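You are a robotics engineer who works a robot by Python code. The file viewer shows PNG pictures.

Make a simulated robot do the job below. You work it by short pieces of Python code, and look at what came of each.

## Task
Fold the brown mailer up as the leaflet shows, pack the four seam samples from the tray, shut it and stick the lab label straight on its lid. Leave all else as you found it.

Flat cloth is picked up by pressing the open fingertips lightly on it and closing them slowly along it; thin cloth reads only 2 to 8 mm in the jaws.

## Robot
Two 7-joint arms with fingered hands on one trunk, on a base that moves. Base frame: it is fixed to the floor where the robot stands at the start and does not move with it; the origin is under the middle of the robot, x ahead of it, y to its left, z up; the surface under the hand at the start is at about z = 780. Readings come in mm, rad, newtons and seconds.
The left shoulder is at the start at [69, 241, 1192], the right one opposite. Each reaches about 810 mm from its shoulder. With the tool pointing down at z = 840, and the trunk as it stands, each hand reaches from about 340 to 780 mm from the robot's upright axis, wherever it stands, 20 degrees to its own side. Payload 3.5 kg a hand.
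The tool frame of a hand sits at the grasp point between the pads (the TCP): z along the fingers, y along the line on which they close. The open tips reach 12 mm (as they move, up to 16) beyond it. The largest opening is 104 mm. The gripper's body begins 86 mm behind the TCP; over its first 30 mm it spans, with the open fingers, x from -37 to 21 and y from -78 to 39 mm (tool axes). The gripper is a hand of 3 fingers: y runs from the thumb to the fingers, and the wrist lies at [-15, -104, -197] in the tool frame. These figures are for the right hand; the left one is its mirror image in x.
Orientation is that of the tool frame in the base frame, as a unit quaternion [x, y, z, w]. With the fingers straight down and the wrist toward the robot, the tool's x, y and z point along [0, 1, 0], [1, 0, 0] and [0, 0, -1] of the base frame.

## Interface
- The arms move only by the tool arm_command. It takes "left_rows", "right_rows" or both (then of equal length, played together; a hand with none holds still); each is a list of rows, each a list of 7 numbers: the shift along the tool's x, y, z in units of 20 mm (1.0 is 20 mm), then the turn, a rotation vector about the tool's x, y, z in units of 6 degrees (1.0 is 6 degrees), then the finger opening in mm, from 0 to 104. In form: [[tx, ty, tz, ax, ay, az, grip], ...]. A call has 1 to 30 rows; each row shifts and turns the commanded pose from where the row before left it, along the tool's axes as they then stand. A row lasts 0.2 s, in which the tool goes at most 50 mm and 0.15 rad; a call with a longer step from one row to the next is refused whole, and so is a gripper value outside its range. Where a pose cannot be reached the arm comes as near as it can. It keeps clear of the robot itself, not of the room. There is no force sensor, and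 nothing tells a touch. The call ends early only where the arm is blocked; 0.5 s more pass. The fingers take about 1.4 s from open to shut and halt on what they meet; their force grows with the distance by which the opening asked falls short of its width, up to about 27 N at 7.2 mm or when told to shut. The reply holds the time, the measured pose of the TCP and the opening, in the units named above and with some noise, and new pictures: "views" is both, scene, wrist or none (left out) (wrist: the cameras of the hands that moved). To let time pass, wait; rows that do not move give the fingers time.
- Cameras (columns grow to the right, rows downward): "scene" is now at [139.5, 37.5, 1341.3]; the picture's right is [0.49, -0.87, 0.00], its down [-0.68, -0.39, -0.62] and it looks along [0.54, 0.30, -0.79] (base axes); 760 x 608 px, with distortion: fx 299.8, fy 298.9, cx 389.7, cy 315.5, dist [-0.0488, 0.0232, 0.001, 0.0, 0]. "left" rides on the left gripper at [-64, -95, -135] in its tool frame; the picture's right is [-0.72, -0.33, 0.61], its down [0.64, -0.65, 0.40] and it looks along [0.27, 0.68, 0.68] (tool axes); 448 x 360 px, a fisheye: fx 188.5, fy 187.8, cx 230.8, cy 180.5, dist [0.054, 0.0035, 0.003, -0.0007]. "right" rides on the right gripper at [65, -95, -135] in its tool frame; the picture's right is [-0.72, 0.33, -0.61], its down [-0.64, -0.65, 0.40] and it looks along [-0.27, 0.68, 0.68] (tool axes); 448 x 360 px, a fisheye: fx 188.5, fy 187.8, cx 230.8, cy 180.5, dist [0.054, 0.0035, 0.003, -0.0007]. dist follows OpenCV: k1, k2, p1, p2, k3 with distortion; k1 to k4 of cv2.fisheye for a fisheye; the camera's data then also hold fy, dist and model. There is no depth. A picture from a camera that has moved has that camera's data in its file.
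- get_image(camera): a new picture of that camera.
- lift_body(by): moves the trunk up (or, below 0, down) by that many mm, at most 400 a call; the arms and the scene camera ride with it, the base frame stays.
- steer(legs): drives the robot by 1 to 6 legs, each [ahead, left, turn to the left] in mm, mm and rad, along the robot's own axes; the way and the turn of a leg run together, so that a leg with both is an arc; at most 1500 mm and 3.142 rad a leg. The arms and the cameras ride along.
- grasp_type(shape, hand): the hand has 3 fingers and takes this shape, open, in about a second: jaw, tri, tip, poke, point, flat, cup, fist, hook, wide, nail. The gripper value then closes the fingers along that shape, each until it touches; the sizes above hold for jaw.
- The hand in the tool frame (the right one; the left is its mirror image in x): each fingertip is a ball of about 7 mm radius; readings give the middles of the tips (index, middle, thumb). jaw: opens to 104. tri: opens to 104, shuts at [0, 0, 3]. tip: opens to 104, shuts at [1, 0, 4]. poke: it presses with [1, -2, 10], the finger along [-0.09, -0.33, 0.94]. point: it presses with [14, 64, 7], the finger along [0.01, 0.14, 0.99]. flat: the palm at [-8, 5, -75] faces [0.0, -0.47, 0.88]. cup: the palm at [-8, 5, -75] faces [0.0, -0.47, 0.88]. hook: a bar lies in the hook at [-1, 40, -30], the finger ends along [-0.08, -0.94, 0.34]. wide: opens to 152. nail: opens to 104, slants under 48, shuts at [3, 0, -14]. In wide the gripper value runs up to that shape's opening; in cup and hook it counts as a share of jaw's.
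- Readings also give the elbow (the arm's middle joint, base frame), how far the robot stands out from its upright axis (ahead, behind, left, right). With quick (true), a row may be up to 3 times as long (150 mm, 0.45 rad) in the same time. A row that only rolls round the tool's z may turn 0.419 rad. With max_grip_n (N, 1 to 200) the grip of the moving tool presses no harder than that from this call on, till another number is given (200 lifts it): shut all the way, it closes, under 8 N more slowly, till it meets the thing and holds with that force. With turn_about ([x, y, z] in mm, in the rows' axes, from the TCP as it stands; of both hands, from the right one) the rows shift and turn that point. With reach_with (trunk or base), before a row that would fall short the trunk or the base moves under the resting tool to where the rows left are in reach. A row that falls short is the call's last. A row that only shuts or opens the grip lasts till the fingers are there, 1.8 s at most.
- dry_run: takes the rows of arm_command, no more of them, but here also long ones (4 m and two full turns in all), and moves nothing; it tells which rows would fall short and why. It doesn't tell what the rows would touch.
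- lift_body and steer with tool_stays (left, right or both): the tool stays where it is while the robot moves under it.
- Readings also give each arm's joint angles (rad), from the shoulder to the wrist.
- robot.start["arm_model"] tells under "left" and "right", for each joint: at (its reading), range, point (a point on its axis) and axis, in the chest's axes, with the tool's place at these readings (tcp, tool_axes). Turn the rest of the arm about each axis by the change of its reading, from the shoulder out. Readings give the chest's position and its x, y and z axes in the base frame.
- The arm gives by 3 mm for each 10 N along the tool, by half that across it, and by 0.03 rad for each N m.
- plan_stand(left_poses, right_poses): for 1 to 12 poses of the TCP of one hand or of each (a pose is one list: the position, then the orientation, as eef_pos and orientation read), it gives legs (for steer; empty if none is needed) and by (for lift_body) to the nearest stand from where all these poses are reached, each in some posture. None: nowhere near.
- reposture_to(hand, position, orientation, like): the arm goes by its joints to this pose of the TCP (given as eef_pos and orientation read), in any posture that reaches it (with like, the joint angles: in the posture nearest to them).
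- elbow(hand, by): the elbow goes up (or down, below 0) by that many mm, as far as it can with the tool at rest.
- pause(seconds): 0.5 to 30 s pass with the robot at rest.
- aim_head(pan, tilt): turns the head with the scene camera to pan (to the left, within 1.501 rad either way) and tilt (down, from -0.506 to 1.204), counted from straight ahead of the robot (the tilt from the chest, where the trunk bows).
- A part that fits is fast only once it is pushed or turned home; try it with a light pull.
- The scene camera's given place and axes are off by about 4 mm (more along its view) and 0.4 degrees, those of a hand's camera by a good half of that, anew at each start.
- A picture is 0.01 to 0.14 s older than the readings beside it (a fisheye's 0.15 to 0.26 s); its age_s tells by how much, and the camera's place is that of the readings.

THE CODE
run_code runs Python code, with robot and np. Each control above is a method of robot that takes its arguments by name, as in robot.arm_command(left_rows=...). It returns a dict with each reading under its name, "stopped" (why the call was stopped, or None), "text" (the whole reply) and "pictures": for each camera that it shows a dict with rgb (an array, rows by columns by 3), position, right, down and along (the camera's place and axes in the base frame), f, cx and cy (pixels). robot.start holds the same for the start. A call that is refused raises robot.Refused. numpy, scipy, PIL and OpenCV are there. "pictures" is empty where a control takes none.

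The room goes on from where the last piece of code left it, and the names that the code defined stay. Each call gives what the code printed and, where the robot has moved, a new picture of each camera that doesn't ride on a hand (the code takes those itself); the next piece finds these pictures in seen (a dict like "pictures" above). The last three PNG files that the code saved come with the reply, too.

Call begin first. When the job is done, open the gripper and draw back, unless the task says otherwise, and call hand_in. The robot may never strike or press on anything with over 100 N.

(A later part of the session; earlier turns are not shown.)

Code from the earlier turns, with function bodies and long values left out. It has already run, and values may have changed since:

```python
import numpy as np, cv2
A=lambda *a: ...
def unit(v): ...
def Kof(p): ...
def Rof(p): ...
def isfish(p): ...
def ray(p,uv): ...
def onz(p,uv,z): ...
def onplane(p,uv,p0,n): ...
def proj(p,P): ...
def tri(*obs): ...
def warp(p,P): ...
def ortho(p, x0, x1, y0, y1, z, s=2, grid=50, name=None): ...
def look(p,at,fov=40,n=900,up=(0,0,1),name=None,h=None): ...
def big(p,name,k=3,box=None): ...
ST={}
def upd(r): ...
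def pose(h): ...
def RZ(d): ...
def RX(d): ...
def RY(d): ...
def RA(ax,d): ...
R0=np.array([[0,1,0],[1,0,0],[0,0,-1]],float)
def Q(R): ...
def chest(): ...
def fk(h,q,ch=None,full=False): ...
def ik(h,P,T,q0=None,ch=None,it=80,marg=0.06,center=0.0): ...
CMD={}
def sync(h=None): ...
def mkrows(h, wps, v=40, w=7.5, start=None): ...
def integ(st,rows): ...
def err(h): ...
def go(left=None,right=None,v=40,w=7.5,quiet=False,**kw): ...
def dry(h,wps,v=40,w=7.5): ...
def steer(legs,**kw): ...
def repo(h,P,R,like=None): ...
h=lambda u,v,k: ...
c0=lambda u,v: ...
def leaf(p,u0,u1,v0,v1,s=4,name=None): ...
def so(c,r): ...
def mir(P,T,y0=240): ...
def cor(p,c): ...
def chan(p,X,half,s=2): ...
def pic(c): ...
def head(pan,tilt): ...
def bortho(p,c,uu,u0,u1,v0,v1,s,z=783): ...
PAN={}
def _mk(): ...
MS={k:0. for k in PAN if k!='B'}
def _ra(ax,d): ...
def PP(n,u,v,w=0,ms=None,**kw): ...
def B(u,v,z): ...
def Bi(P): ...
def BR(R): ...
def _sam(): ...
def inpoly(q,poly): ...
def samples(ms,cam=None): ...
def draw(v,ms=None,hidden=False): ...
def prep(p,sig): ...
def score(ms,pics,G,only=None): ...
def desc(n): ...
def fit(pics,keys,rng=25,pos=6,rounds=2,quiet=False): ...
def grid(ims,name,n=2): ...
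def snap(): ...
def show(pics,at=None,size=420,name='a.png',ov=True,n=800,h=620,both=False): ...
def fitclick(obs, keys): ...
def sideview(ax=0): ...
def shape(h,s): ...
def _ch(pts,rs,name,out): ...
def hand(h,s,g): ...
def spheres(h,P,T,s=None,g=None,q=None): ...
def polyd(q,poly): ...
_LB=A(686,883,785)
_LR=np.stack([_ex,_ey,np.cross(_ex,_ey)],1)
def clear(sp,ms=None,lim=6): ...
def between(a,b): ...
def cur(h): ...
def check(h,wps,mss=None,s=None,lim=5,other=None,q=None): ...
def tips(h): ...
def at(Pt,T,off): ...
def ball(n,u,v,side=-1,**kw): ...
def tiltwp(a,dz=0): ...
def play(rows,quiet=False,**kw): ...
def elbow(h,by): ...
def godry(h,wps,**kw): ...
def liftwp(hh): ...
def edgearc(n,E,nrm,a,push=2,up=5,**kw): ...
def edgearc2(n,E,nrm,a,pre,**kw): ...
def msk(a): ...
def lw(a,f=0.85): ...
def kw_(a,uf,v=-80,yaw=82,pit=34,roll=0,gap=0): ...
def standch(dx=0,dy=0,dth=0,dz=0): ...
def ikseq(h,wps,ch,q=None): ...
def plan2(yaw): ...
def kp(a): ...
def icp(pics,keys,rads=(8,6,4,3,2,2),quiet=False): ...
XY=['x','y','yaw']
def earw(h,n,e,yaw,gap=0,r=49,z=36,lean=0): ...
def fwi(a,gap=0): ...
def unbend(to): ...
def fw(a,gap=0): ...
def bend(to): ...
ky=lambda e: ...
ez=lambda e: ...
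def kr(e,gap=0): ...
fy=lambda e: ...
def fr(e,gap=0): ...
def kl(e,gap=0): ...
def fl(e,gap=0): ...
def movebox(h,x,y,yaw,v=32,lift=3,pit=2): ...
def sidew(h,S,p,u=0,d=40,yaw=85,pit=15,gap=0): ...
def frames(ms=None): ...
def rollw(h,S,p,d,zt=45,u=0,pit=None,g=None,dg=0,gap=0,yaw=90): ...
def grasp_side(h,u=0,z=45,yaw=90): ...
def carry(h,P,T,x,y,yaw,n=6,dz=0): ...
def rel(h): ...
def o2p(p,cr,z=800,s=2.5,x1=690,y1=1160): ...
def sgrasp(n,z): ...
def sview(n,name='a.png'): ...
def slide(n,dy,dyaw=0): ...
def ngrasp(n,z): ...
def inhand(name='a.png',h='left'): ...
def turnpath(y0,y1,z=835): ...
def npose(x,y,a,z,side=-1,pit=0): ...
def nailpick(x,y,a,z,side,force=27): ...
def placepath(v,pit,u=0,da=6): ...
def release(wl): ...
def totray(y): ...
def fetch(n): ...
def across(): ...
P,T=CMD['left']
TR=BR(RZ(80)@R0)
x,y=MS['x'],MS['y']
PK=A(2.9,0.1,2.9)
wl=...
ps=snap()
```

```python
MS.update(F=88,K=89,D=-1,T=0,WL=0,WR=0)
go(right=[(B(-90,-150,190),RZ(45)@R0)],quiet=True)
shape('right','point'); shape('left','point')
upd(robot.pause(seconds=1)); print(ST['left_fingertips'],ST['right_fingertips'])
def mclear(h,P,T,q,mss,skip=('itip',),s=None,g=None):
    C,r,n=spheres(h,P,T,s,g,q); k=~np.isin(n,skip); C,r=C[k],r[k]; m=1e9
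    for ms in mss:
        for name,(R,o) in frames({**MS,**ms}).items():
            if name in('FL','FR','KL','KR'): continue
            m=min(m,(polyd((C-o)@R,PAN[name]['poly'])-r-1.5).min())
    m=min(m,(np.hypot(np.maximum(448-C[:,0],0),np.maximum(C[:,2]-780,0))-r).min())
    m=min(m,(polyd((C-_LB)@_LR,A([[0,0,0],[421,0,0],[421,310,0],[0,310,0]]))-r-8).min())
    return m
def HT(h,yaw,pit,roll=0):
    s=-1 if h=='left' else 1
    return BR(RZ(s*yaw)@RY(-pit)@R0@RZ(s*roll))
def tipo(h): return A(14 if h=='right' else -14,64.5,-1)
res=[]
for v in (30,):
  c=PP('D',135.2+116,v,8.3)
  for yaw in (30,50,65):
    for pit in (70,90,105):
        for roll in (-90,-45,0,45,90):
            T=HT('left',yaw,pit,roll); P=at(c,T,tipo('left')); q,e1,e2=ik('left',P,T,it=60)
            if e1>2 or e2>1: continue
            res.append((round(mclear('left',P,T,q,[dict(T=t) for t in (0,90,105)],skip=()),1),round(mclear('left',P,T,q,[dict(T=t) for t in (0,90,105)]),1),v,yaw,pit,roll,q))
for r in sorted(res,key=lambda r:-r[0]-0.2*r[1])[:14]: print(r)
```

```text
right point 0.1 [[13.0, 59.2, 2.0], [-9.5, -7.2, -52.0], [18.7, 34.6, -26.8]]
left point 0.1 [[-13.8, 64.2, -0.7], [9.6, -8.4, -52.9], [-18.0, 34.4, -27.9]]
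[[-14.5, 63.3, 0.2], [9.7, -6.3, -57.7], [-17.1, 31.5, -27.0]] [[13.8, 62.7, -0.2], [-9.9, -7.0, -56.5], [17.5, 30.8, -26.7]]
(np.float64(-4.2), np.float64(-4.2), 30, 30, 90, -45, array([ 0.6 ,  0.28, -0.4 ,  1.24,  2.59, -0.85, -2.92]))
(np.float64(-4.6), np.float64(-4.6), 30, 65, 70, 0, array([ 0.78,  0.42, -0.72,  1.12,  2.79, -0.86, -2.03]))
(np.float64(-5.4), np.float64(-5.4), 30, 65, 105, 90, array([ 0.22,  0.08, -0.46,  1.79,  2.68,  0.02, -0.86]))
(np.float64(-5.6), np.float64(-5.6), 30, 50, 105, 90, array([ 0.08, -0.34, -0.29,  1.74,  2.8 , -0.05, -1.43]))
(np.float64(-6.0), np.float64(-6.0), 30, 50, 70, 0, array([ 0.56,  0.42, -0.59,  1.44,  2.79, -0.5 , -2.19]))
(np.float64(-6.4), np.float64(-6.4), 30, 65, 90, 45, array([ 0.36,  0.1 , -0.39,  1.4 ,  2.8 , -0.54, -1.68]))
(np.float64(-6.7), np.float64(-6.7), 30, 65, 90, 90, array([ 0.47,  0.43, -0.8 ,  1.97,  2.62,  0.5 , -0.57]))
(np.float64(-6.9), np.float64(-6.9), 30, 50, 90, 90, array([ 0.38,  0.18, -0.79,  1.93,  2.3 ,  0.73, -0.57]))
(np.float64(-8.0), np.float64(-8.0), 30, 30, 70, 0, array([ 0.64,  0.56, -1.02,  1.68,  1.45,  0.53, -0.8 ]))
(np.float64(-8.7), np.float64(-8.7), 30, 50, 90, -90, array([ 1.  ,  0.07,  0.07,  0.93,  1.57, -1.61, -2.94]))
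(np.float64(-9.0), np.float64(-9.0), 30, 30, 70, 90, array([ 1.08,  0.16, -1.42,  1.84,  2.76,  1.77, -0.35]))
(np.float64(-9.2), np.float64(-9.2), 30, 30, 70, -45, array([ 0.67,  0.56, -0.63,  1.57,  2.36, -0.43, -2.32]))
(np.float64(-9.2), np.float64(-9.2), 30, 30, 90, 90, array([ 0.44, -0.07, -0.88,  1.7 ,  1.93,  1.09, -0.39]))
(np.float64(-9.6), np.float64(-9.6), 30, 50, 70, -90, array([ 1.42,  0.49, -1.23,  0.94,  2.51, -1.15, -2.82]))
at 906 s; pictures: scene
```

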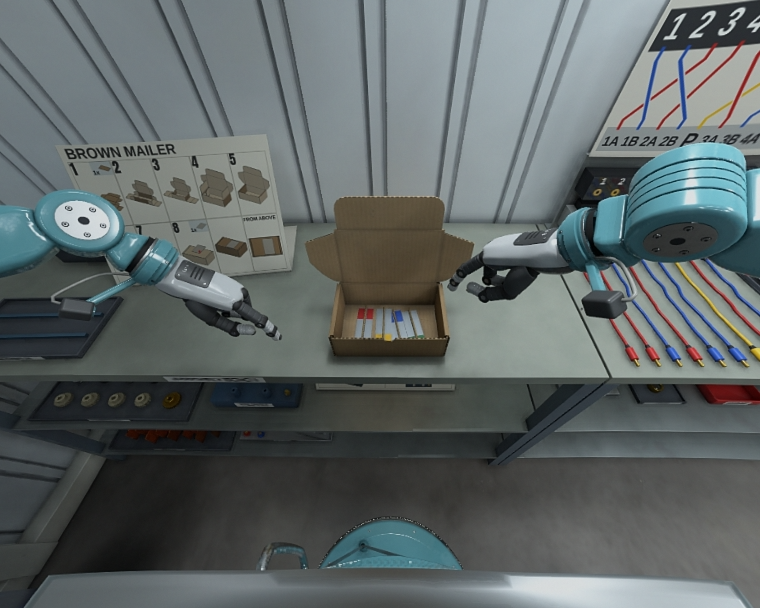

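```python
def tipo(h): return A(13.8 if h=='right' else -14.3,63,0)
res=[]
c=PP('D',135.2+104,25,8.0)
for yaw in (30,45,60):
    for pit in (65,75,85):
        for roll in (-20,0,30):
            T=HT('left',yaw,pit,roll); P=at(c,T,tipo('left')); q,e1,e2=ik('left',P,T,it=60)
            if e1>2 or e2>1: continue
            res.append((round(mclear('left',P,T,q,[dict(T=t) for t in (0,90,105)]),1),yaw,pit,roll,q,fk('left',q,None,True)[2][3].round()))
for r in sorted(res,key=lambda r:-r[0])[:10]: print(r)
def tuckw(t,yaw=55,pit=10,d=47,v=15,gap=0):
    T=HT('right',yaw,pit); return (at(PP('T',266.2+d,v,-8.0-gap,T=t),T,tipo('right')),T),dict(T=t)
for yaw,pit in((55,10),(70,20),(80,25)):
    sq=[tuckw(0,yaw,pit,gap=20)]+[tuckw(t,yaw,pit) for t in (0,30,60,90,105)]
    q=check('right',[s[0] for s in sq],[s[1] for s in sq],lim=12); print(q)
    print(dry('right',[s[0] for s in sq])[:300])
```

```text
(np.float64(6.4), 45, 75, 0, array([ 0.47,  0.26, -0.46,  1.37,  2.77, -0.57, -2.34]), array([217., 527., 879.]))
(np.float64(4.7), 30, 75, 30, array([ 0.63,  0.37, -1.16,  1.62,  1.69,  0.93, -0.7 ]), array([245., 545., 898.]))
(np.float64(4.2), 60, 75, 30, array([ 0.42,  0.28, -0.5 ,  1.5 ,  2.78, -0.39, -1.85]), array([201., 532., 875.]))
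(np.float64(3.9), 30, 75, 0, array([ 0.24, -0.2 , -0.01,  1.54,  2.02, -0.6 , -2.12]), array([156., 400., 861.]))
(np.float64(1.1), 60, 65, 0, array([ 0.73,  0.5 , -0.75,  1.3 ,  2.78, -0.64, -2.02]), array([269., 586., 931.]))
(np.float64(0.9), 30, 75, -20, array([ 0.37,  0.11, -0.21,  1.5 ,  2.2 , -0.58, -2.3 ]), array([192., 486., 864.]))
(np.float64(0.9), 45, 75, 30, array([ 0.21, -0.06, -0.24,  1.61,  2.29, -0.3 , -1.77]), array([146., 436., 854.]))
(np.float64(-0.3), 45, 75, -20, array([ 0.66,  0.39, -0.62,  1.23,  2.8 , -0.74, -2.49]), array([260., 559., 912.]))
(np.float64(-1.3), 45, 65, 0, array([ 0.48,  0.4 , -0.54,  1.58,  2.54, -0.31, -2.  ]), array([215., 565., 891.]))
(np.float64(-1.7), 60, 75, 0, array([ 0.69,  0.33, -0.61,  1.09,  2.8 , -0.87, -2.17]), array([271., 542., 913.]))
0  {'ttip-T': -5.8, 'middle-T': 1.2, 'mtip-T': 1.2, 'thumb-T': -3.0} (255.8, 'itip', 'palm')
1  {'itip-T': -2.6, 'mtip-T': 8.1, 'ttip-T': 9.1, 'middle-T': 2.5, 'index-T': -3.9} (243.3, 'itip', 'palm')
2  {'itip-T': 0.2, 'mtip-T': 8.0, 'thumb-T': 11.7, 'ttip-T': 7.1, 'middle-T': 7.1, 'index-T': 3.0} (228.9, 'itip', 'palm')
3  {'itip-T': 0.0, 'index-T': 7.5} (216.7, 'itip', 'palm')
4  {'itip-T': -0.4, 'index-T': 9.8} (205.3, 'itip', 'index')
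5  {'itip-T': -0.7, 'index-T': 9.8} (202.3, 'itip', 'index')
[ 1.64  0.68 -1.47  1.84  1.31 -0.83  0.27]
every row is in reach
right fingertips at the last pose, as now bent (base frame): [[585.0, 237.0, 977.0], [559.0, 159.0, 1021.0], [560.0, 210.0, 998.0]]
0  {'ttip-T': -3.1, 'thumb-T': -8.3} (255.4, 'itip', 'palm')
1  {'itip-T': -2.8, 'mtip-T': -4.8, 'thumb-T': 4.1, 'ttip-T': 2.5, 'middle-T': -4.8, 'index-T': -3.9} (242.9, 'itip', 'palm')
2  {'itip-T': -0.1, 'mtip-T': 1.1, 'thumb-T': -1.3, 'ttip-T': -2.7, 'middle-T': 1.1, 'index-T': 2.6} (228.6, 'itip', 'palm')
3  {'itip-T': 0.0, 'mtip-T': 6.5, 'thumb-T': -2.9, 'ttip-T': -2.9, 'middle-T': 6.5, 'index-T': 7.0} (216.4, 'itip', 'palm')
4  {'itip-T': -0.1, 'mtip-T': 9.8, 'thumb-T': 4.8, 'ttip-T': 4.8, 'middle-T': 9.8, 'index-T': 9.3} (205.0, 'itip', 'index')
5  {'itip-T': -0.2, 'mtip-T': 10.4, 'thumb-T': 9.0, 'ttip-T': 9.0, 'middle-T': 10.4, 'index-T': 9.4} (202.0, 'itip', 'index')
[ 1.5   0.7  -1.38  1.66  1.77 -0.68 -0.46]
every row is in reach
right fingertips at the last pose, as now bent (base frame): [[585.0, 237.0, 977.0], [578.0, 149.0, 1007.0], [567.0, 202.0, 991.0]]
0  {'ttip-T': 5.4, 'thumb-T': 5.2} (255.2, 'itip', 'palm')
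1  {'itip-T': -2.4, 'mtip-T': 7.3, 'thumb-T': -8.2, 'ttip-T': -6.0, 'middle-T': 9.1, 'index-T': -2.9} (242.8, 'itip', 'palm')
2  {'itip-T': -0.3, 'mtip-T': 10.1, 'thumb-T': -9.7, 'ttip-T': -9.0, 'middle-T': 10.1, 'index-T': 2.8} (228.4, 'itip', 'palm')
3  {'itip-T': -0.0, 'mtip-T': 8.1, 'thumb-T': -7.7, 'ttip-T': -7.7, 'middle-T': 8.1, 'index-T': 6.9} (216.2, 'itip', 'palm')
4  {'itip-T': 0.0, 'mtip-T': 3.7, 'thumb-T': -2.1, 'ttip-T': -2.1, 'middle-T': 3.7, 'index-T': 8.9} (204.8, 'itip', 'index')
5  {'itip-T': -0.0, 'mtip-T': 0.9, 'thumb-T': 0.9, 'ttip-T': 0.9, 'middle-T': 0.9, 'index-T': 8.9} (201.8, 'itip', 'index')
[ 1.39  0.62 -1.24  1.45  2.05 -0.83 -0.92]
every row is in reach
right fingertips at the last pose, as now bent (base frame): [[585.0, 237.0, 977.0], [593.0, 147.0, 999.0], [574.0, 198.0, 988.0]]
at 906 s; pictures: scene
```

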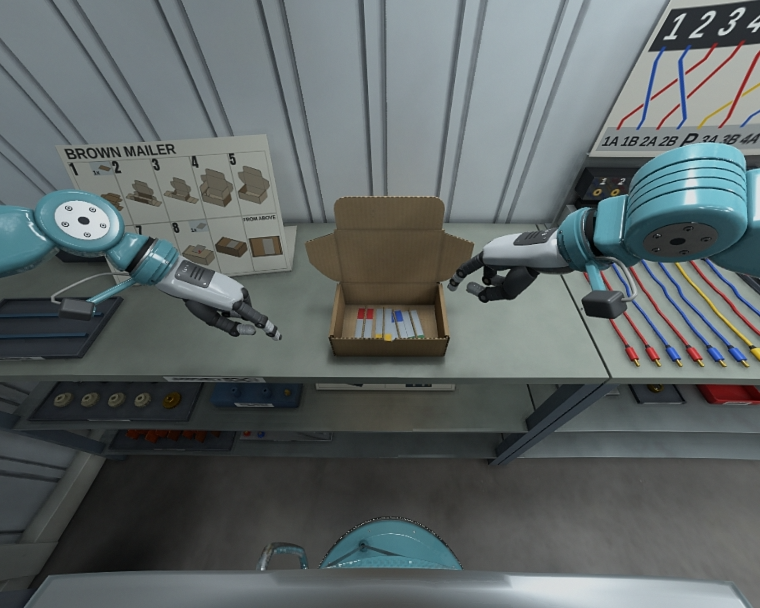

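```python
shape('right','poke')
def tuckw(t,yaw=50,pit=8,d=47,v=20,gap=0):
    T=HT('right',yaw,pit); return (at(PP('T',266.2+d,v,-8.0-gap,T=t),T,PK),T),dict(T=t)
TS=HT('left',45,74,10); cS=PP('D',135.2+104,25,8.0); PS=at(cS,TS,tipo('left'))
wS=[(B(-120,260,150),HT('left',60,35,0)),(PS+RZ(MS['yaw'])@A(-90,70,15),TS),(PS+RZ(MS['yaw'])@A(-25,8,0),TS),(PS,TS)]
qS=check('left',wS,lim=12); print(qS,dry('left',wS)[:300])
oth=spheres('left',PS,TS,q=qS)
sq=[tuckw(0,gap=18)]+[tuckw(t) for t in (0,15,30,45,60,75,90,103)]
pre=[(sq[0][0][0]+A(-120,-60,45),sq[0][0][1]),(sq[0][0][0]+A(0,0,45),sq[0][0][1])]
q=check('right',pre+[s[0] for s in sq],[{},{}]+[s[1] for s in sq],lim=12,other=oth); print(q)
print(dry('right',pre+[s[0] for s in sq])[:400])
```

```text
right poke 0.1 [[1.4, 4.4, 4.7], [-8.6, -2.8, -42.0], [10.6, -1.2, -37.5]]
0  {} (323.9, 'itip', 'index')
1  {} (218.1, 'itip', 'middle')
2  {} (185.1, 'itip', 'middle')
3  {'itip-D': -1.6, 'index-D': 6.4} (192.5, 'itip', 'middle')
[ 1.41  0.49 -2.2   1.47  1.79  1.24 -0.22] every row is in reach
left fingertips at the last pose, as now bent (base frame): [[623.0, 247.0, 954.0], [578.0, 309.0, 899.0], [593.0, 266.0, 931.0]]
0  {} (138.3, 'itip', 'index')
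1  {} (106.9, 'itip', 'itip')
2  {'ttip-T': 3.5, 'thumb-T': 3.5} (65.5, 'itip', 'itip')
3  {'ttip-T': 7.2, 'itip-T': 0.9, 'index-T': 0.9, 'thumb-T': 7.2} (59.2, 'itip', 'itip')
4  {'ttip-T': 7.0, 'itip-T': 1.6, 'index-T': 4.7, 'thumb-T': 7.0} (57.7, 'itip', 'itip')
5  {'ttip-T': 9.0, 'itip-T': 1.2, 'index-T': 8.0, 'thumb-T': 9.0} (54.5, 'itip', 'index')
6  {'itip-T': 0.7, 'index-T': 10.7} (49.4, 'itip', 'index')
7  {'itip-T': 0.0} (43.3, 'itip', 'index')
8  {'itip-T': -0.7} (36.0, 'itip', 'index')
9  {'itip-T': -1.4} (27.9, 'itip', 'index')
10  {'itip-T': -2.0} (20.9, 'itip', 'index')
[ 1.7   0.43 -1.48  1.65  1.23 -0.91  0.43]
every row is in reach
right fingertips at the last pose, as now bent (base frame): [[588.0, 246.0, 977.0], [587.0, 227.0, 1022.0], [575.0, 242.0, 1018.0]]
at 908 s; pictures: scene
```

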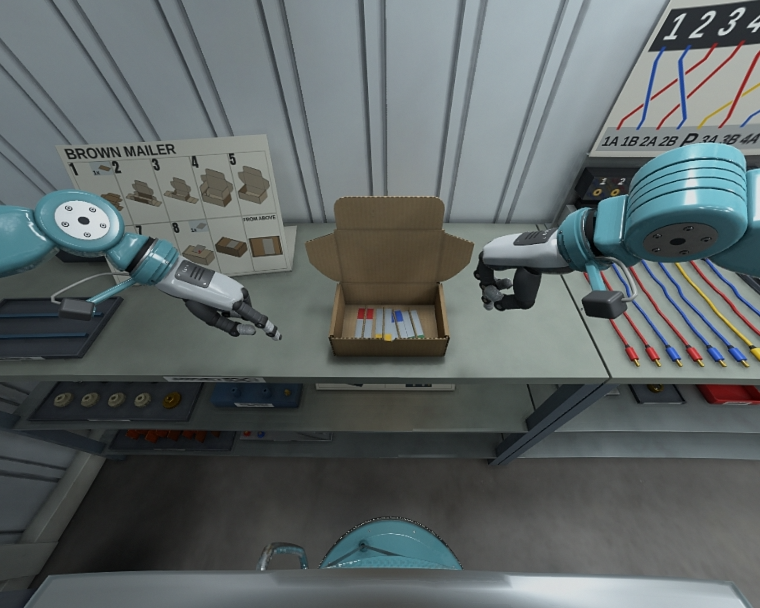

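```python
sync()
go(left=wS[:3],v=30)
go(right=pre+[sq[0][0]],v=30)
ps=snap(); icp(ps,XY+['D','T','K'],rads=(4,3,2))
print(Bi(tips('left'))[0],Bi(tips('right'))[0],ST['left_joint angles'],ST['left_elbow'])
show(ps,at=B(50,10,170),size=380)
```

```text
left [ 30.55  46.94 113.  ] err [ 2.08 -0.86  0.92] [ 0.01  0.04 -0.31] g 95.8
right [103.97  16.64 246.  ] err [ 1.69 -1.11 -3.73] [-0.03  0.11  0.  ] g 0.1
{'x': 559.5, 'y': 222.0, 'yaw': -0.2, 'D': -0.3, 'T': -1.9, 'K': 87.8}
[ 40.47  31.64 175.4 ] [101.77  18.78 243.44] [0.262, 0.105, -0.237, 1.571, 2.335, -0.515, -1.941] [163.3, 485.6, 858.0]
at 917 s; pictures: scene, a.png
```

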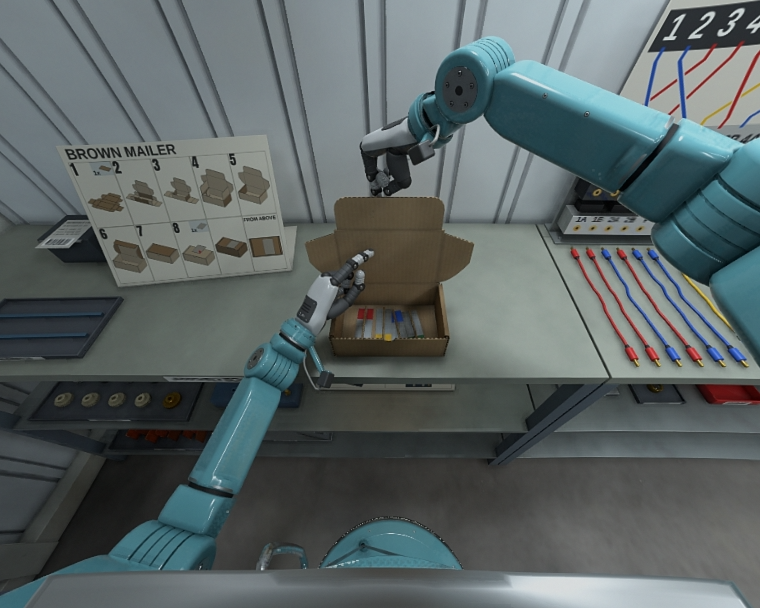

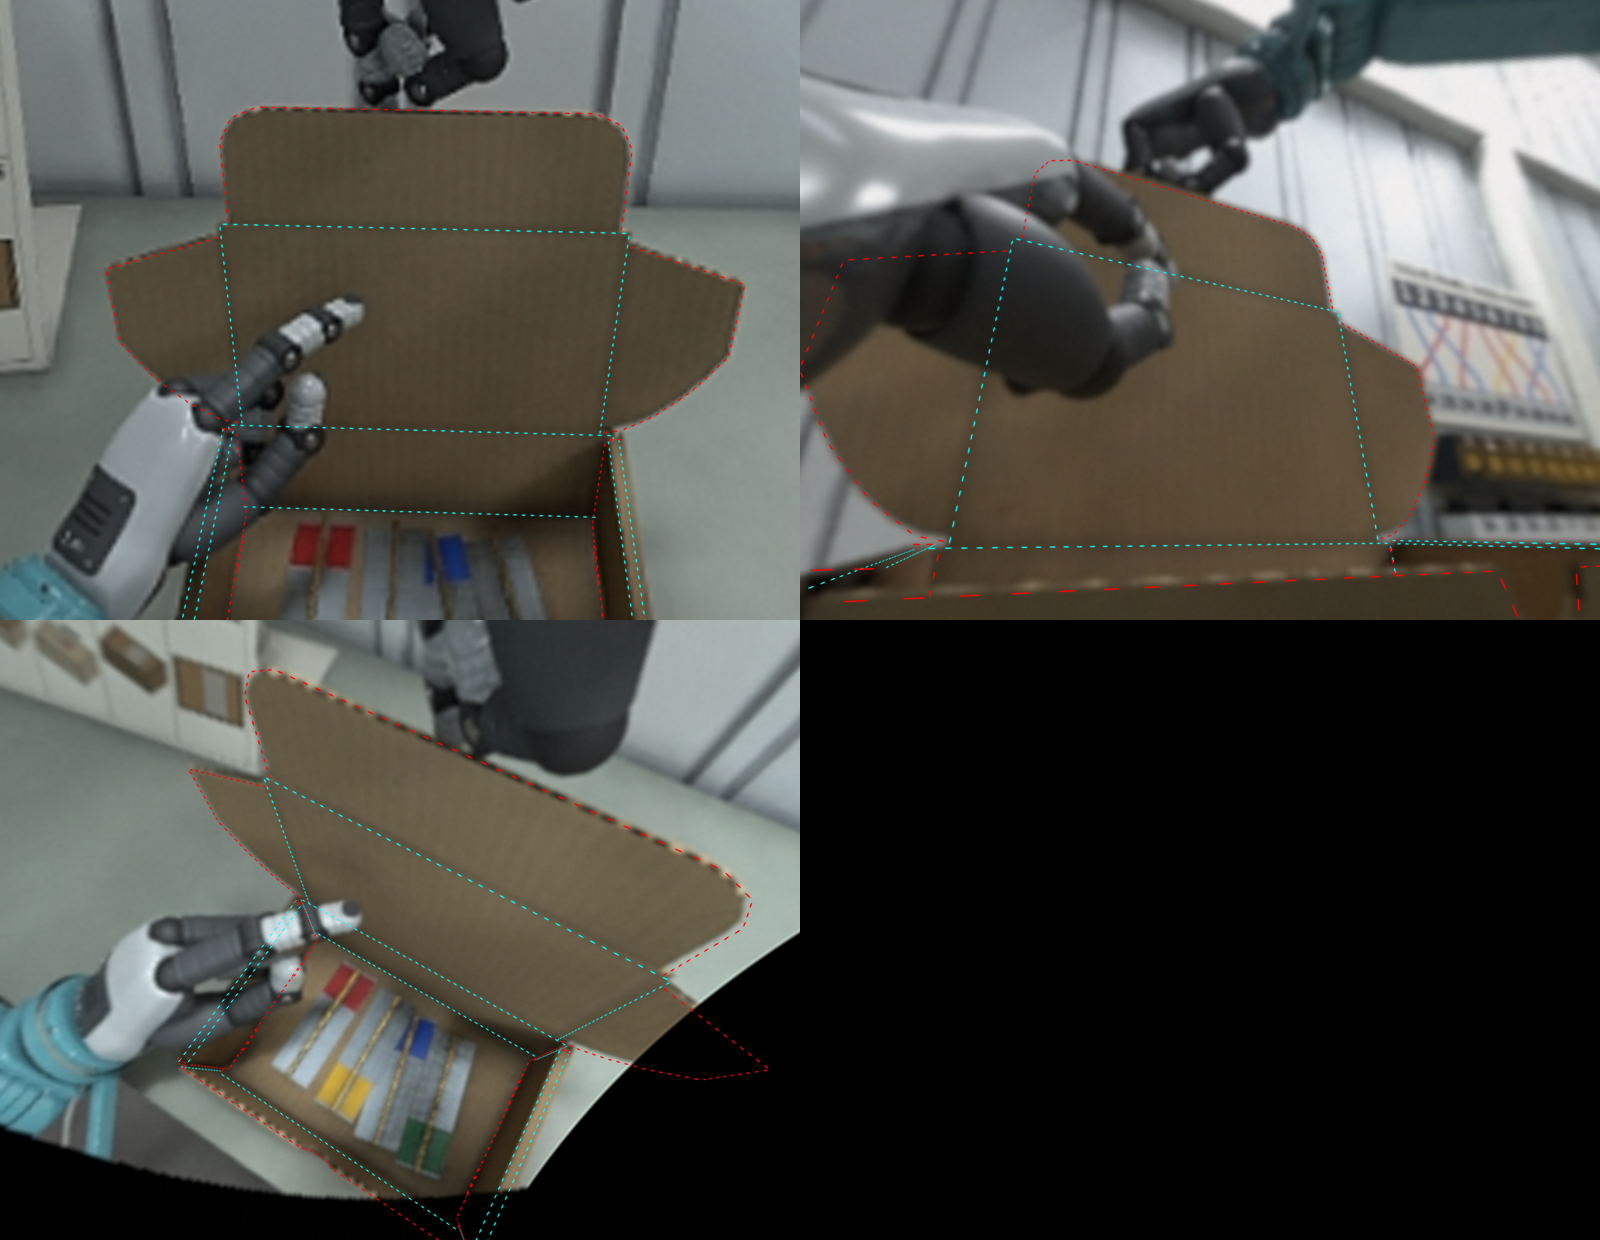

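```python
MS.update(K=88.5,D=0)
PS=at(PP('D',135.2+104,25,8.0),TS,tipo('left'))-A(2,0,0)
go(left=[(PS,TS,None,3)])
go(right=[tuckw(t)[0] for t in (0,15,30,45,55)],v=8)
ps=snap(); MS['T']=52; fit(ps,['D','T'],rng=12); icp(ps,XY+['D','T'],rads=(4,3,2))
print(Bi(tips('left'))[0],Bi(tips('right'))[0])
show(ps,at=B(40,10,170),size=380)
```

```text
left [ 55.08  40.74 111.9 ] err [ 4.01  1.   -0.12] [-0.01 -0.06 -0.2 ] g 95.8
right [ 45.55  18.41 236.1 ] err [ 4.46  0.65 -1.98] [ 0.1  -0.19  0.33] g 0.1
{'D': -0.4, 'T': 44.6}
{'x': 556.0, 'y': 224.6, 'yaw': -2.7, 'D': -0.6, 'T': 44.2}
[ 63.32  25.91 170.76] [ 49.07  21.76 232.96]
at 921 s; pictures: scene, a.png
```

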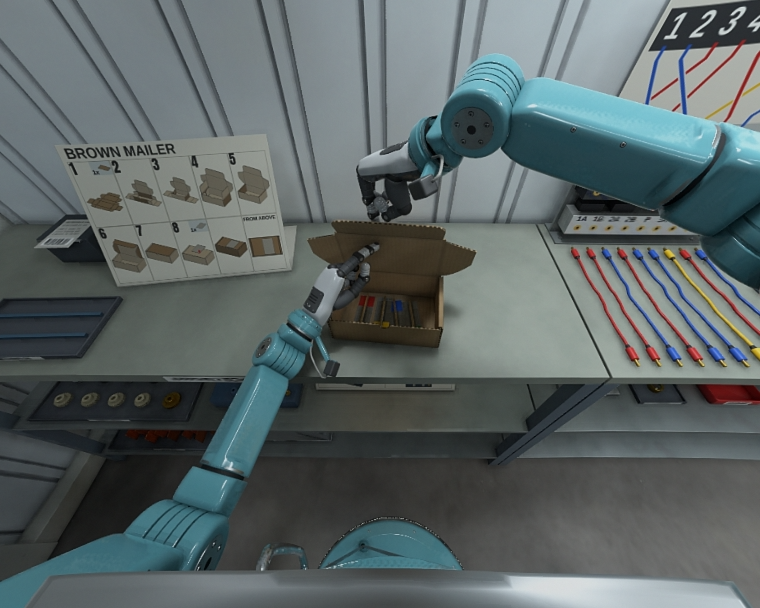

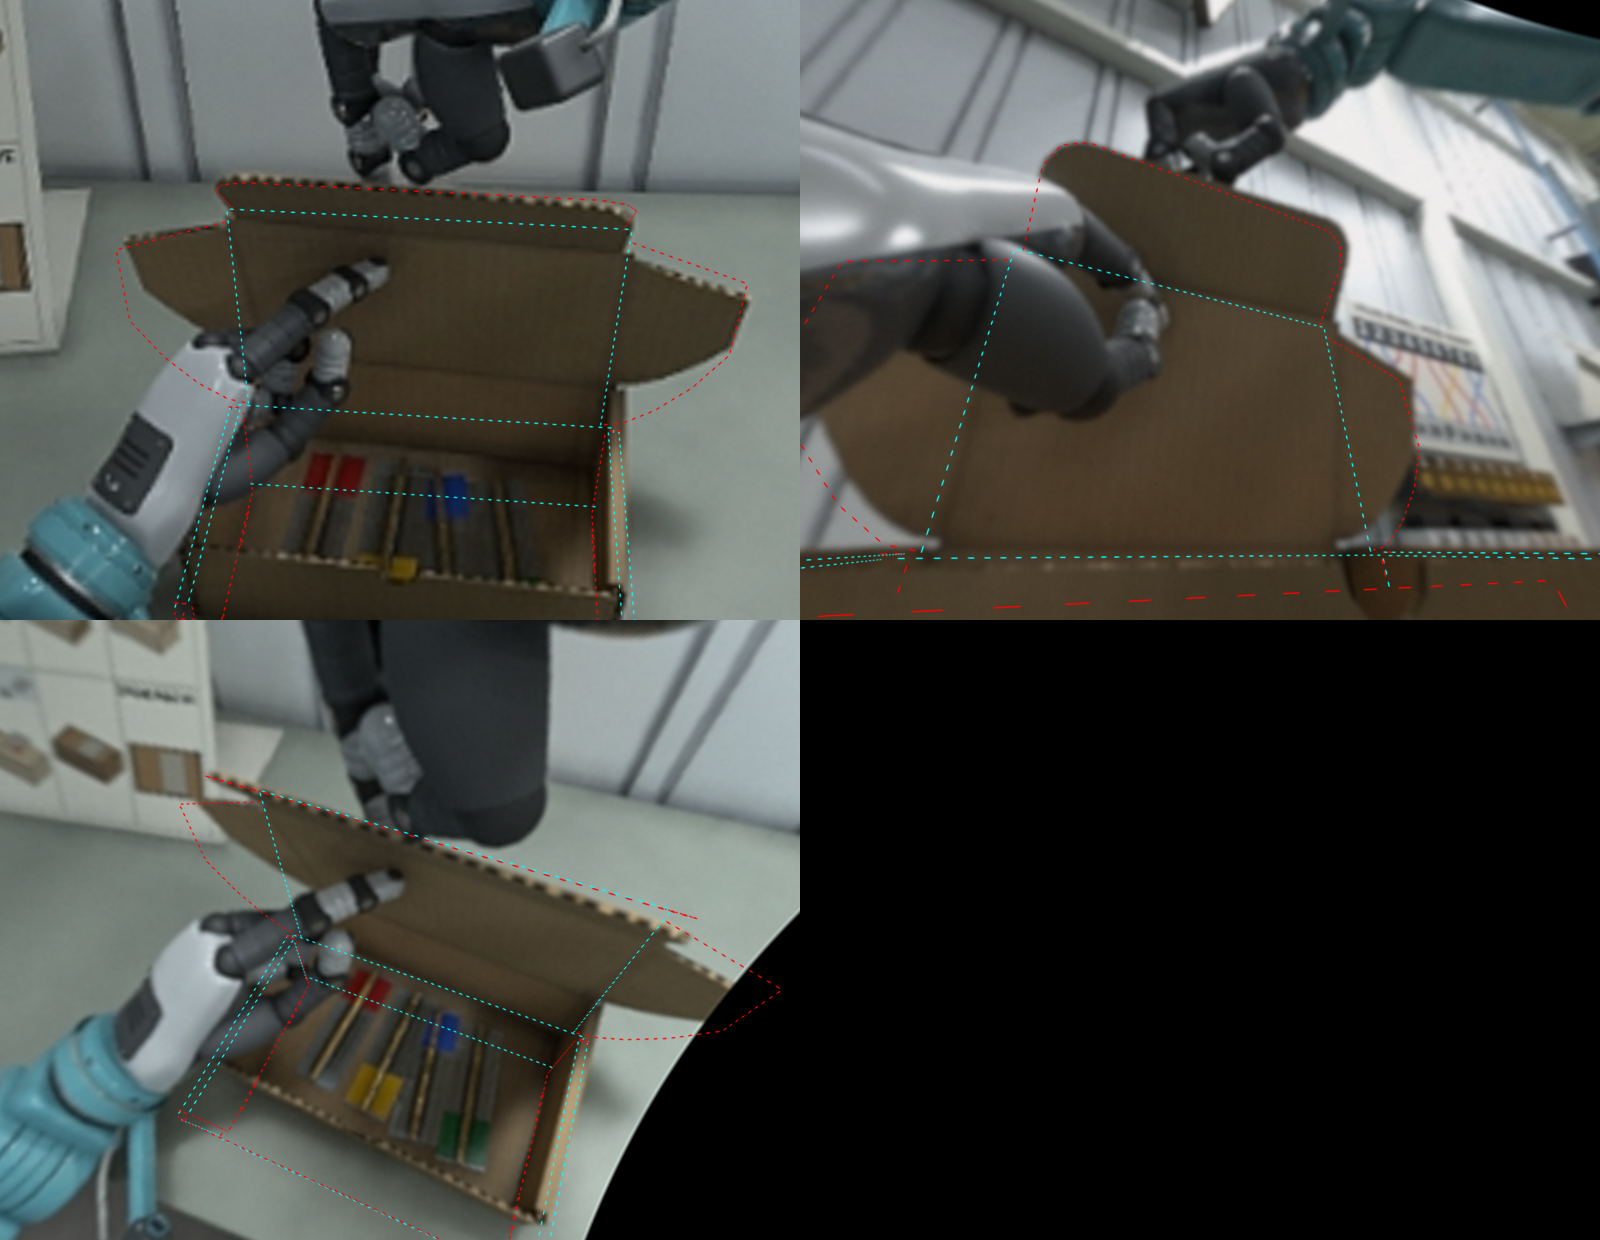

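```python
MS.update(x=584,y=228,yaw=-3,D=15,T=30)
fit(ps,XY+['D','T'],rng=12,pos=12); fit(ps,XY+['D','T'],rng=6,pos=5); icp(ps,XY+['D','T','pitch','z'],rads=(4,3,2))
print(Bi(tips('left'))[0],Bi(tips('right'))[0])
show(ps,at=B(20,10,140),size=380)
```

```text
{'x': 588.0, 'y': 223.4, 'yaw': -5.9, 'D': 13.8, 'T': 28.0}
{'x': 588.1, 'y': 223.1, 'yaw': -5.8, 'D': 14.3, 'T': 26.8}
{'x': 587.8, 'y': 223.8, 'yaw': -5.8, 'D': 14.6, 'T': 26.7, 'pitch': -0.4, 'z': 2.3}
[ 30.08  26.94 170.76] [ 16.08  22.02 232.96]
at 921 s; pictures: a.png
```

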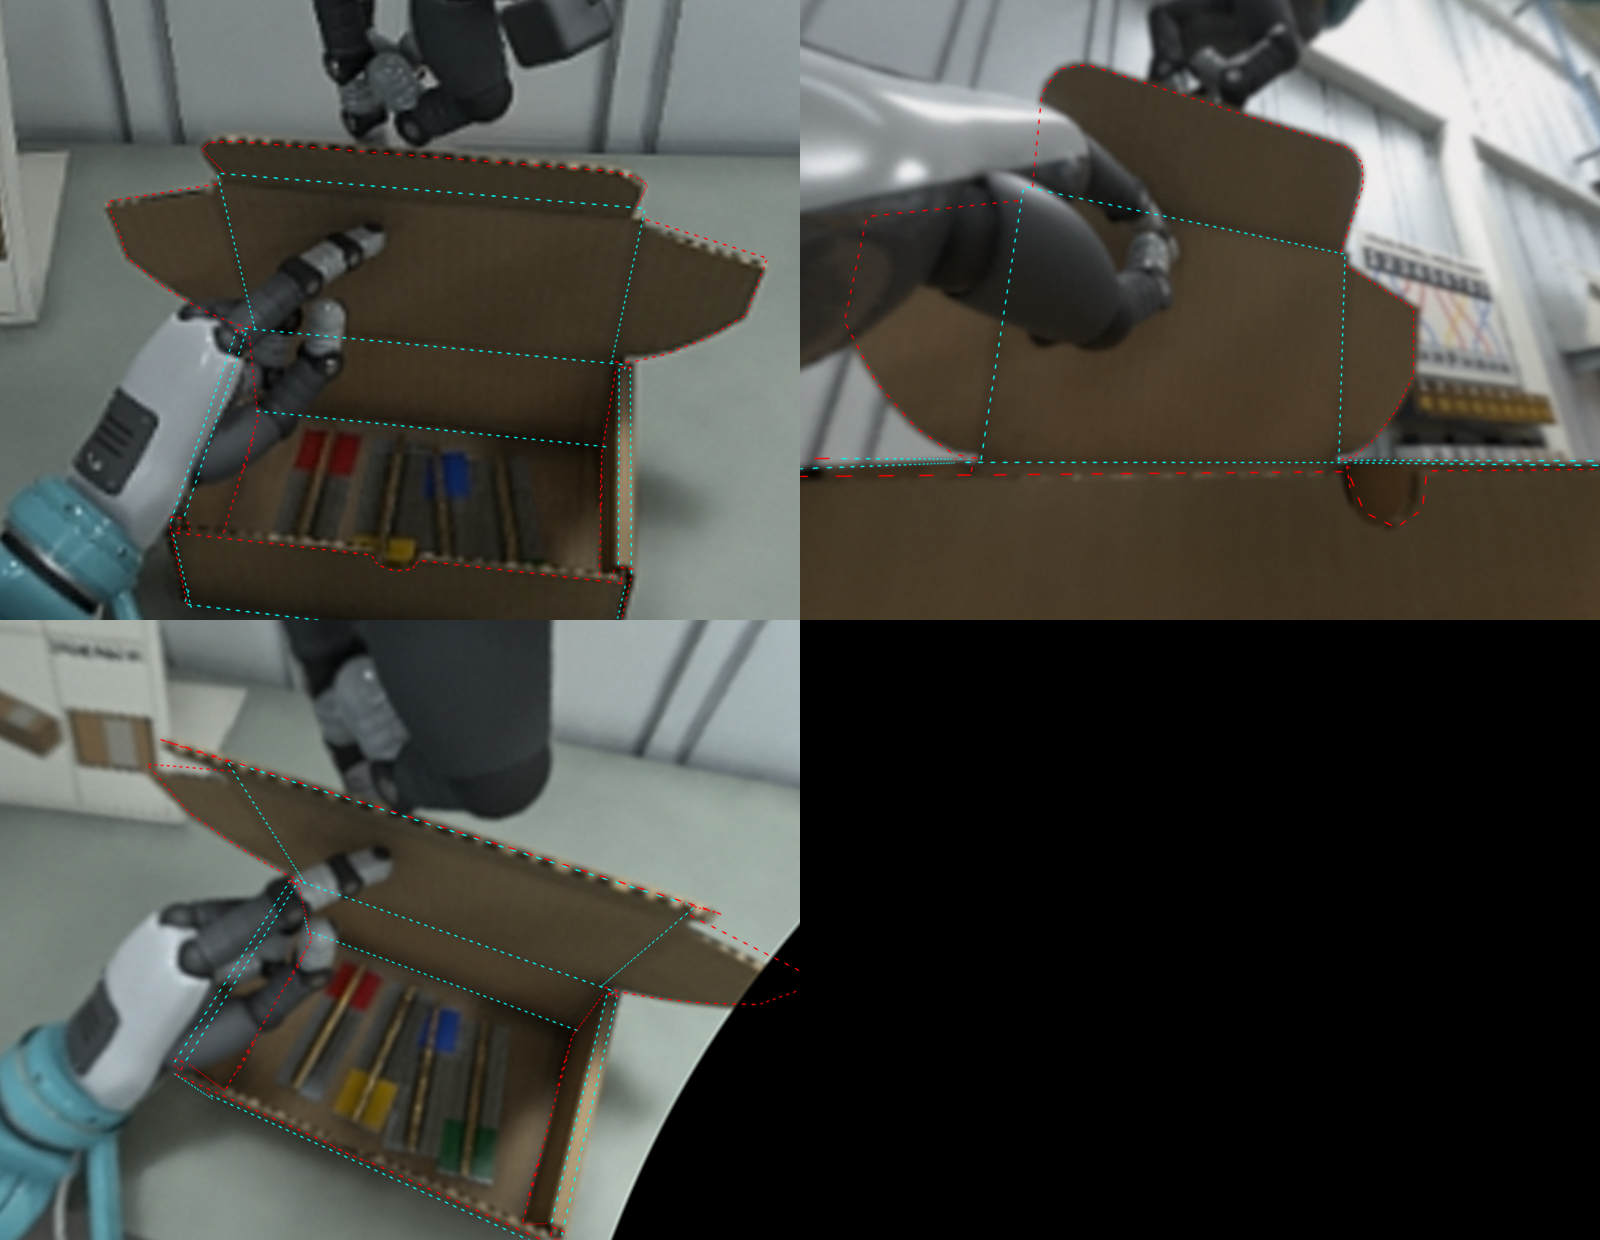

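```python
MS.update(pitch=0,z=0)
TRp=CMD['right'][1]
def tuckw2(t,d=45,v=23,gap=0): return (at(PP('T',266.2+d,v,-7.5-gap,T=t),TRp,PK)-A(3,0,-1),TRp)
def refit(keys=('D','T'),pos=8,rng=10):
    global ps
    ps=snap(); k=XY+list(keys); fit(ps,k,rng=rng,pos=pos,quiet=True); icp(ps,k,rads=(4,3,2)); print(Bi(tips('left')).ravel(),Bi(tips('right')).ravel())
go(right=[tuckw2(t,d) for t,d in ((35,42),(50,43),(65,45))],v=8)
MS['T']=58; refit()
show(ps,at=B(20,10,140),size=380)
```

```text
right [ -0.85  21.14 220.  ] err [3.47 0.14 2.07] [ 0.17 -0.33  0.33] g 0.1
{'x': 581.8, 'y': 225.4, 'yaw': -7.9, 'D': 15.8, 'T': 54.7}
[ 37.55  28.   169.36 -15.83  83.08 118.54   4.71  42.25 150.17] [  1.75  22.02 217.25   5.75   6.39 265.67  -5.23  16.52 259.78]
at 923 s; pictures: scene, a.png
```

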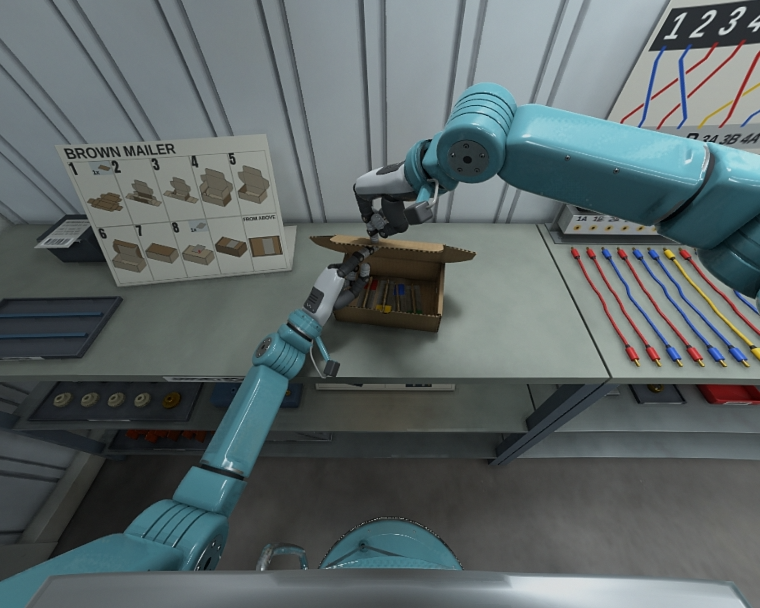

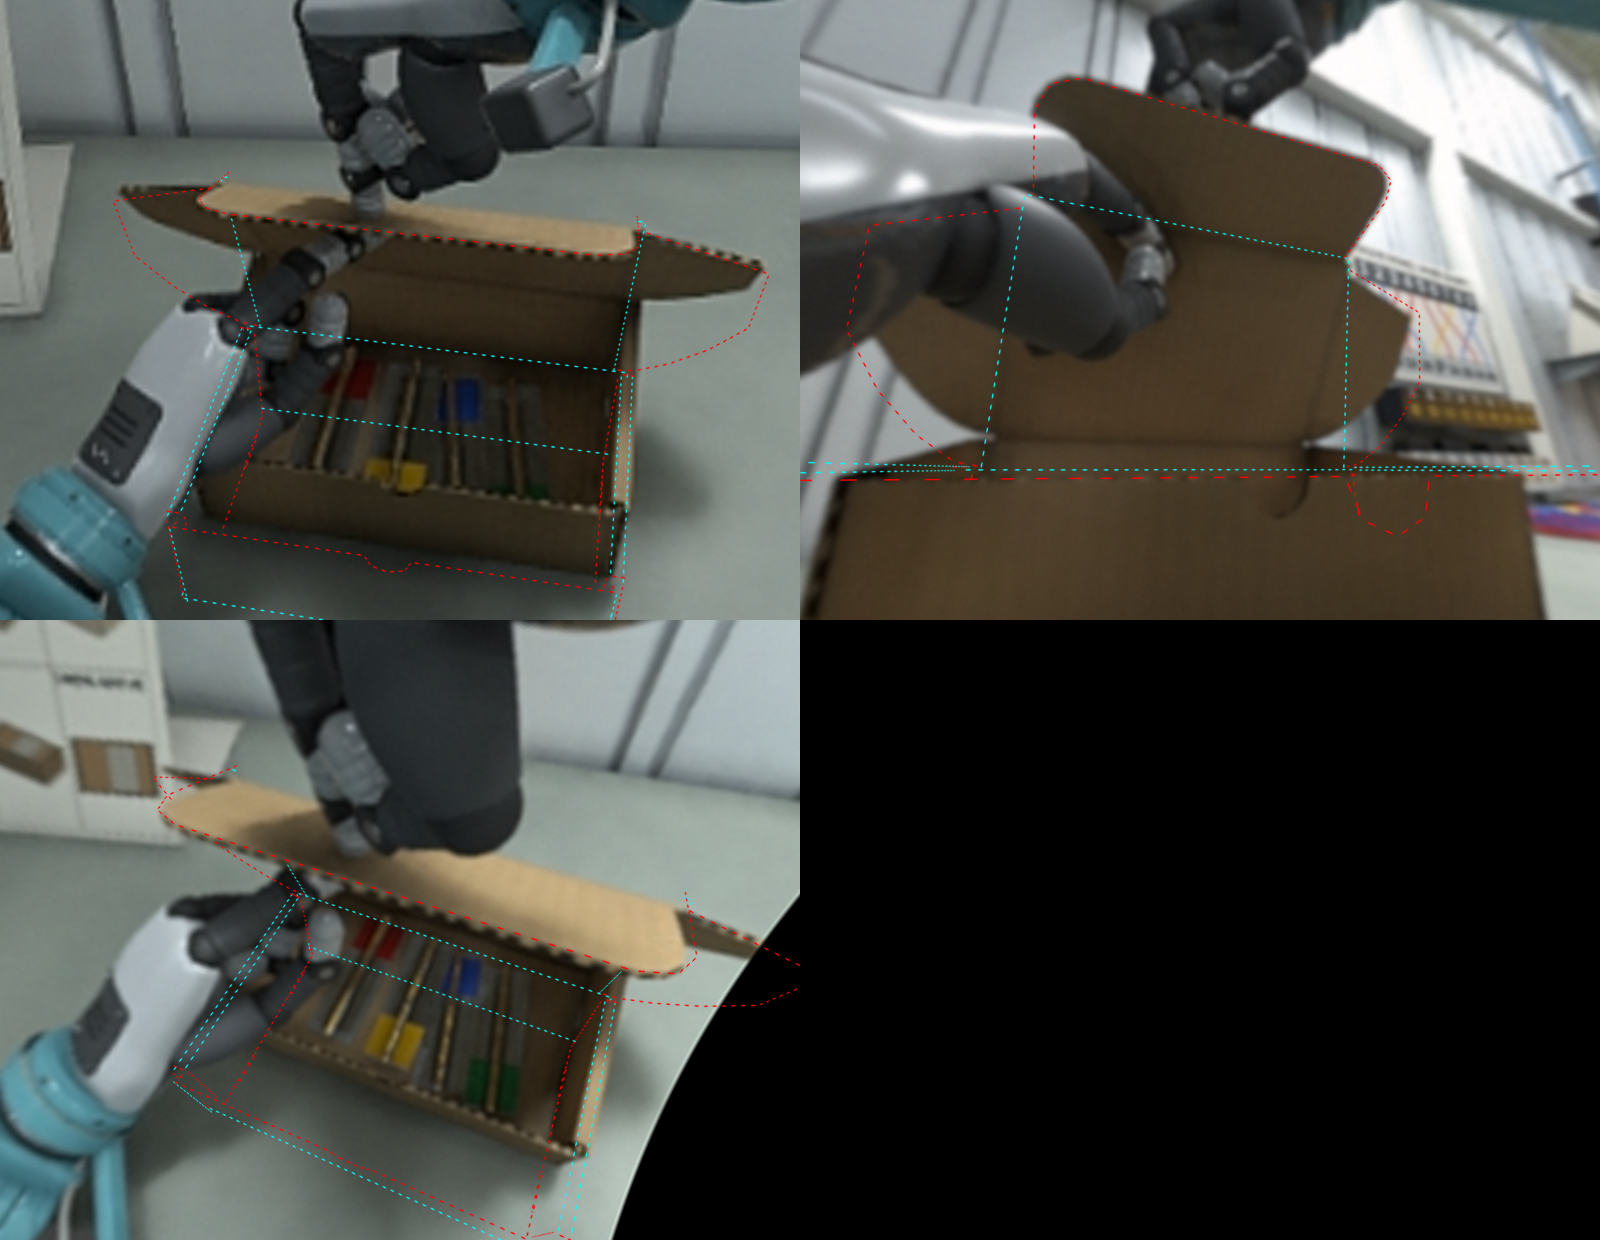

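```python
best=None
G=[prep(p,1.8) for p in ps]
for x in np.arange(600,635,4.):
  for pit in (0,-4,-8,-12):
    for D in np.arange(15,45,3.):
        m={**MS,'x':x,'y':220,'yaw':-7.5,'D':D,'T':70-D+pit,'pitch':pit,'z':-67*np.sin(np.radians(pit))}
        s=score(m,ps,G)
        if best is None or s>best[0]: best=(s,m)
MS.update(best[1]); print({k:round(MS[k],1) for k in XY+['D','T','pitch','z']})
fit(ps,XY+['D','T'],rng=5,pos=5); icp(ps,XY+['D','T','pitch','z','roll'],rads=(5,4,3,2))
print(Bi(tips('left'))[0],Bi(tips('right'))[0])
show(ps,at=B(0,10,120),size=380)
```

```text
{'x': np.float64(632.0), 'y': 220, 'yaw': -7.5, 'D': np.float64(27.0), 'T': np.float64(35.0), 'pitch': -8, 'z': np.float64(9.3)}
{'x': 631.4, 'y': 219.7, 'yaw': -7.8, 'D': 27.5, 'T': 35.2}
{'x': 631.1, 'y': 219.7, 'yaw': -8.2, 'D': 29.7, 'T': 29.8, 'pitch': -6.8, 'z': 7.6, 'roll': 0.1}
[-12.25  26.72 169.36] [-48.02  20.53 217.25]
at 923 s; pictures: a.png
```

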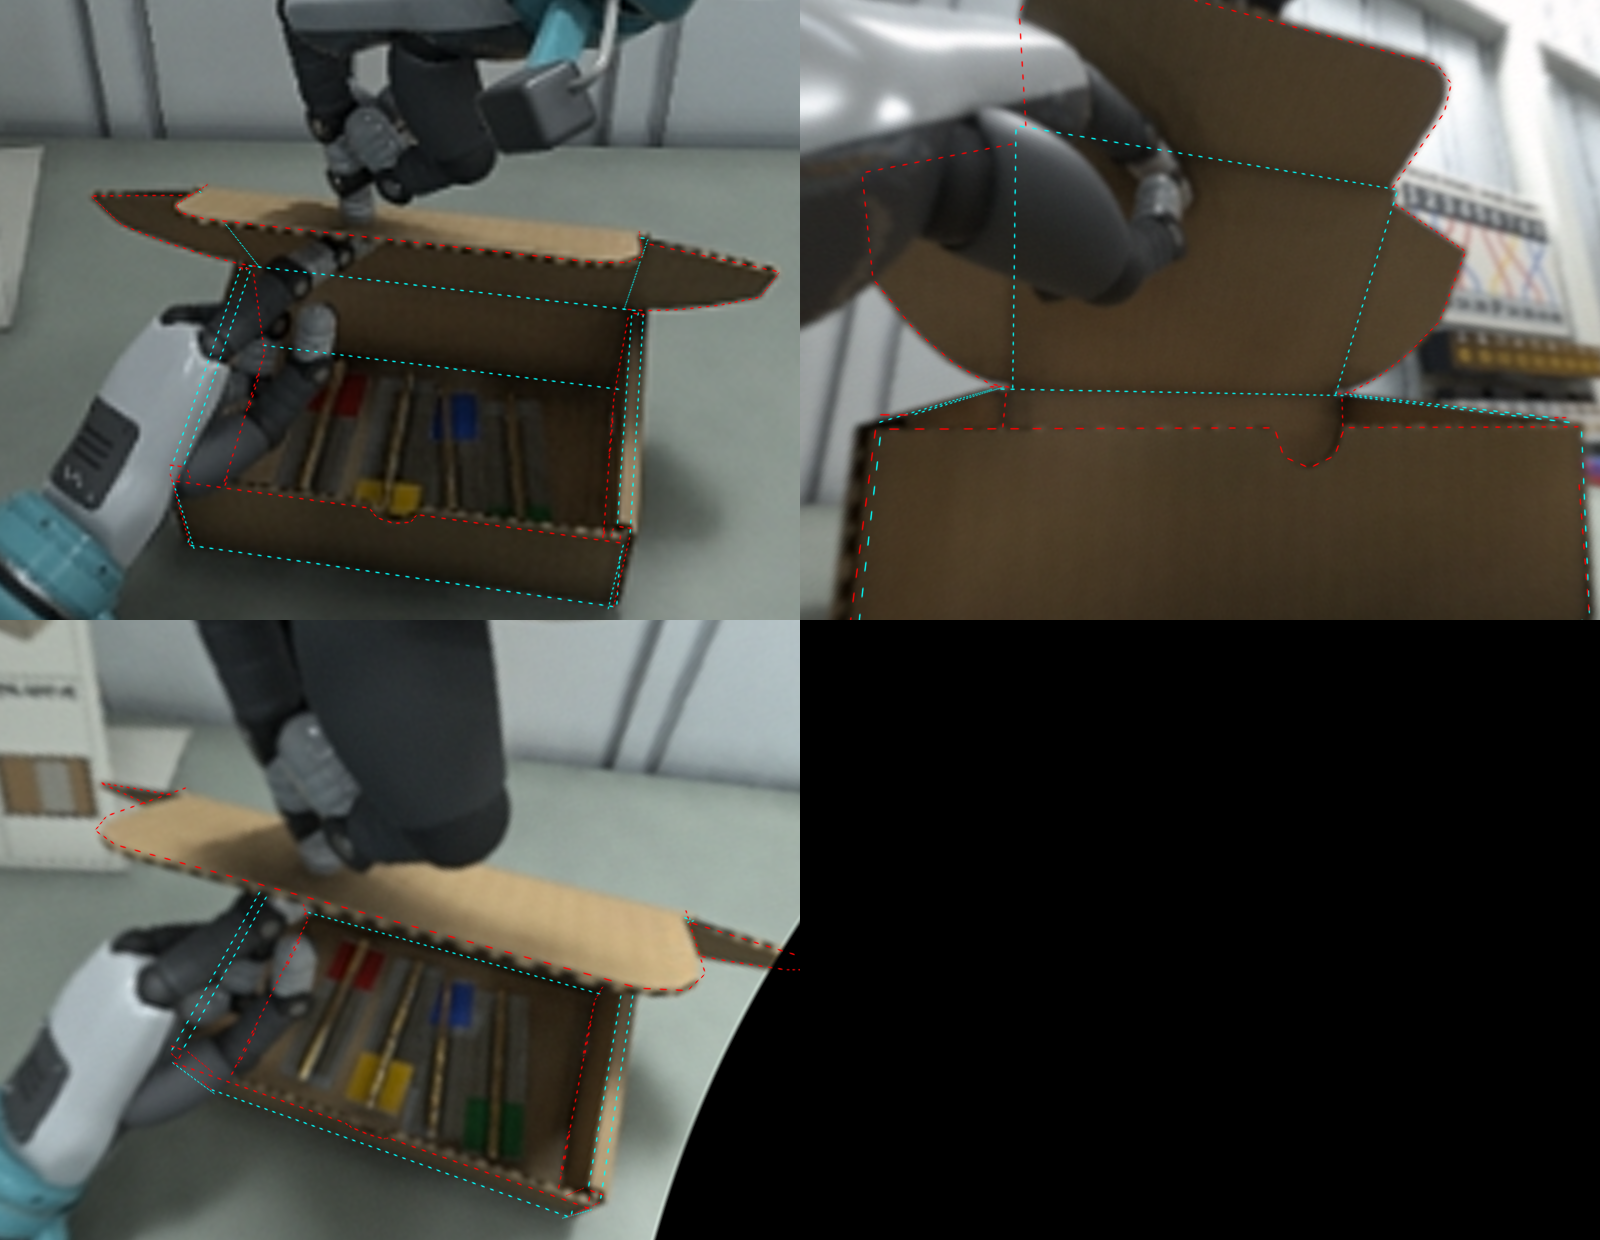

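```python
P,T=CMD['right']
go(right=[(P+A(20,0,20),T),(P+A(50,0,35),T),(P+A(75,0,50),T),(P+A(75,0,90),T)],v=7)
P,T=CMD['left']
go(left=[(P+A(-30,10,-3),T),(P+A(-90,70,15),T)],v=12)
MS.update(pitch=0,z=0,roll=0,D=8,T=8)
refit(pos=14); show(ps,at=B(0,10,120),size=420)
```

```text
right [ 25.52  27.58 304.4 ] err [-0.33 -1.36 -3.53] [-0.02  0.13 -0.02] g 0.1
left [-123.17   98.06  127.7 ] err [2.51 2.8  0.68] [ 0.01  0.04 -0.31] g 0.0
{'x': 630.6, 'y': 221.7, 'yaw': -8.4, 'D': 15.6, 'T': 7.5}
[-109.8    83.14  189.68 -163.75  137.16  136.05 -142.71   96.7   167.83] [ 25.85  27.56 302.18  28.16  11.62 350.22  16.83  21.45 344.72]
at 931 s; pictures: scene, a.png
```

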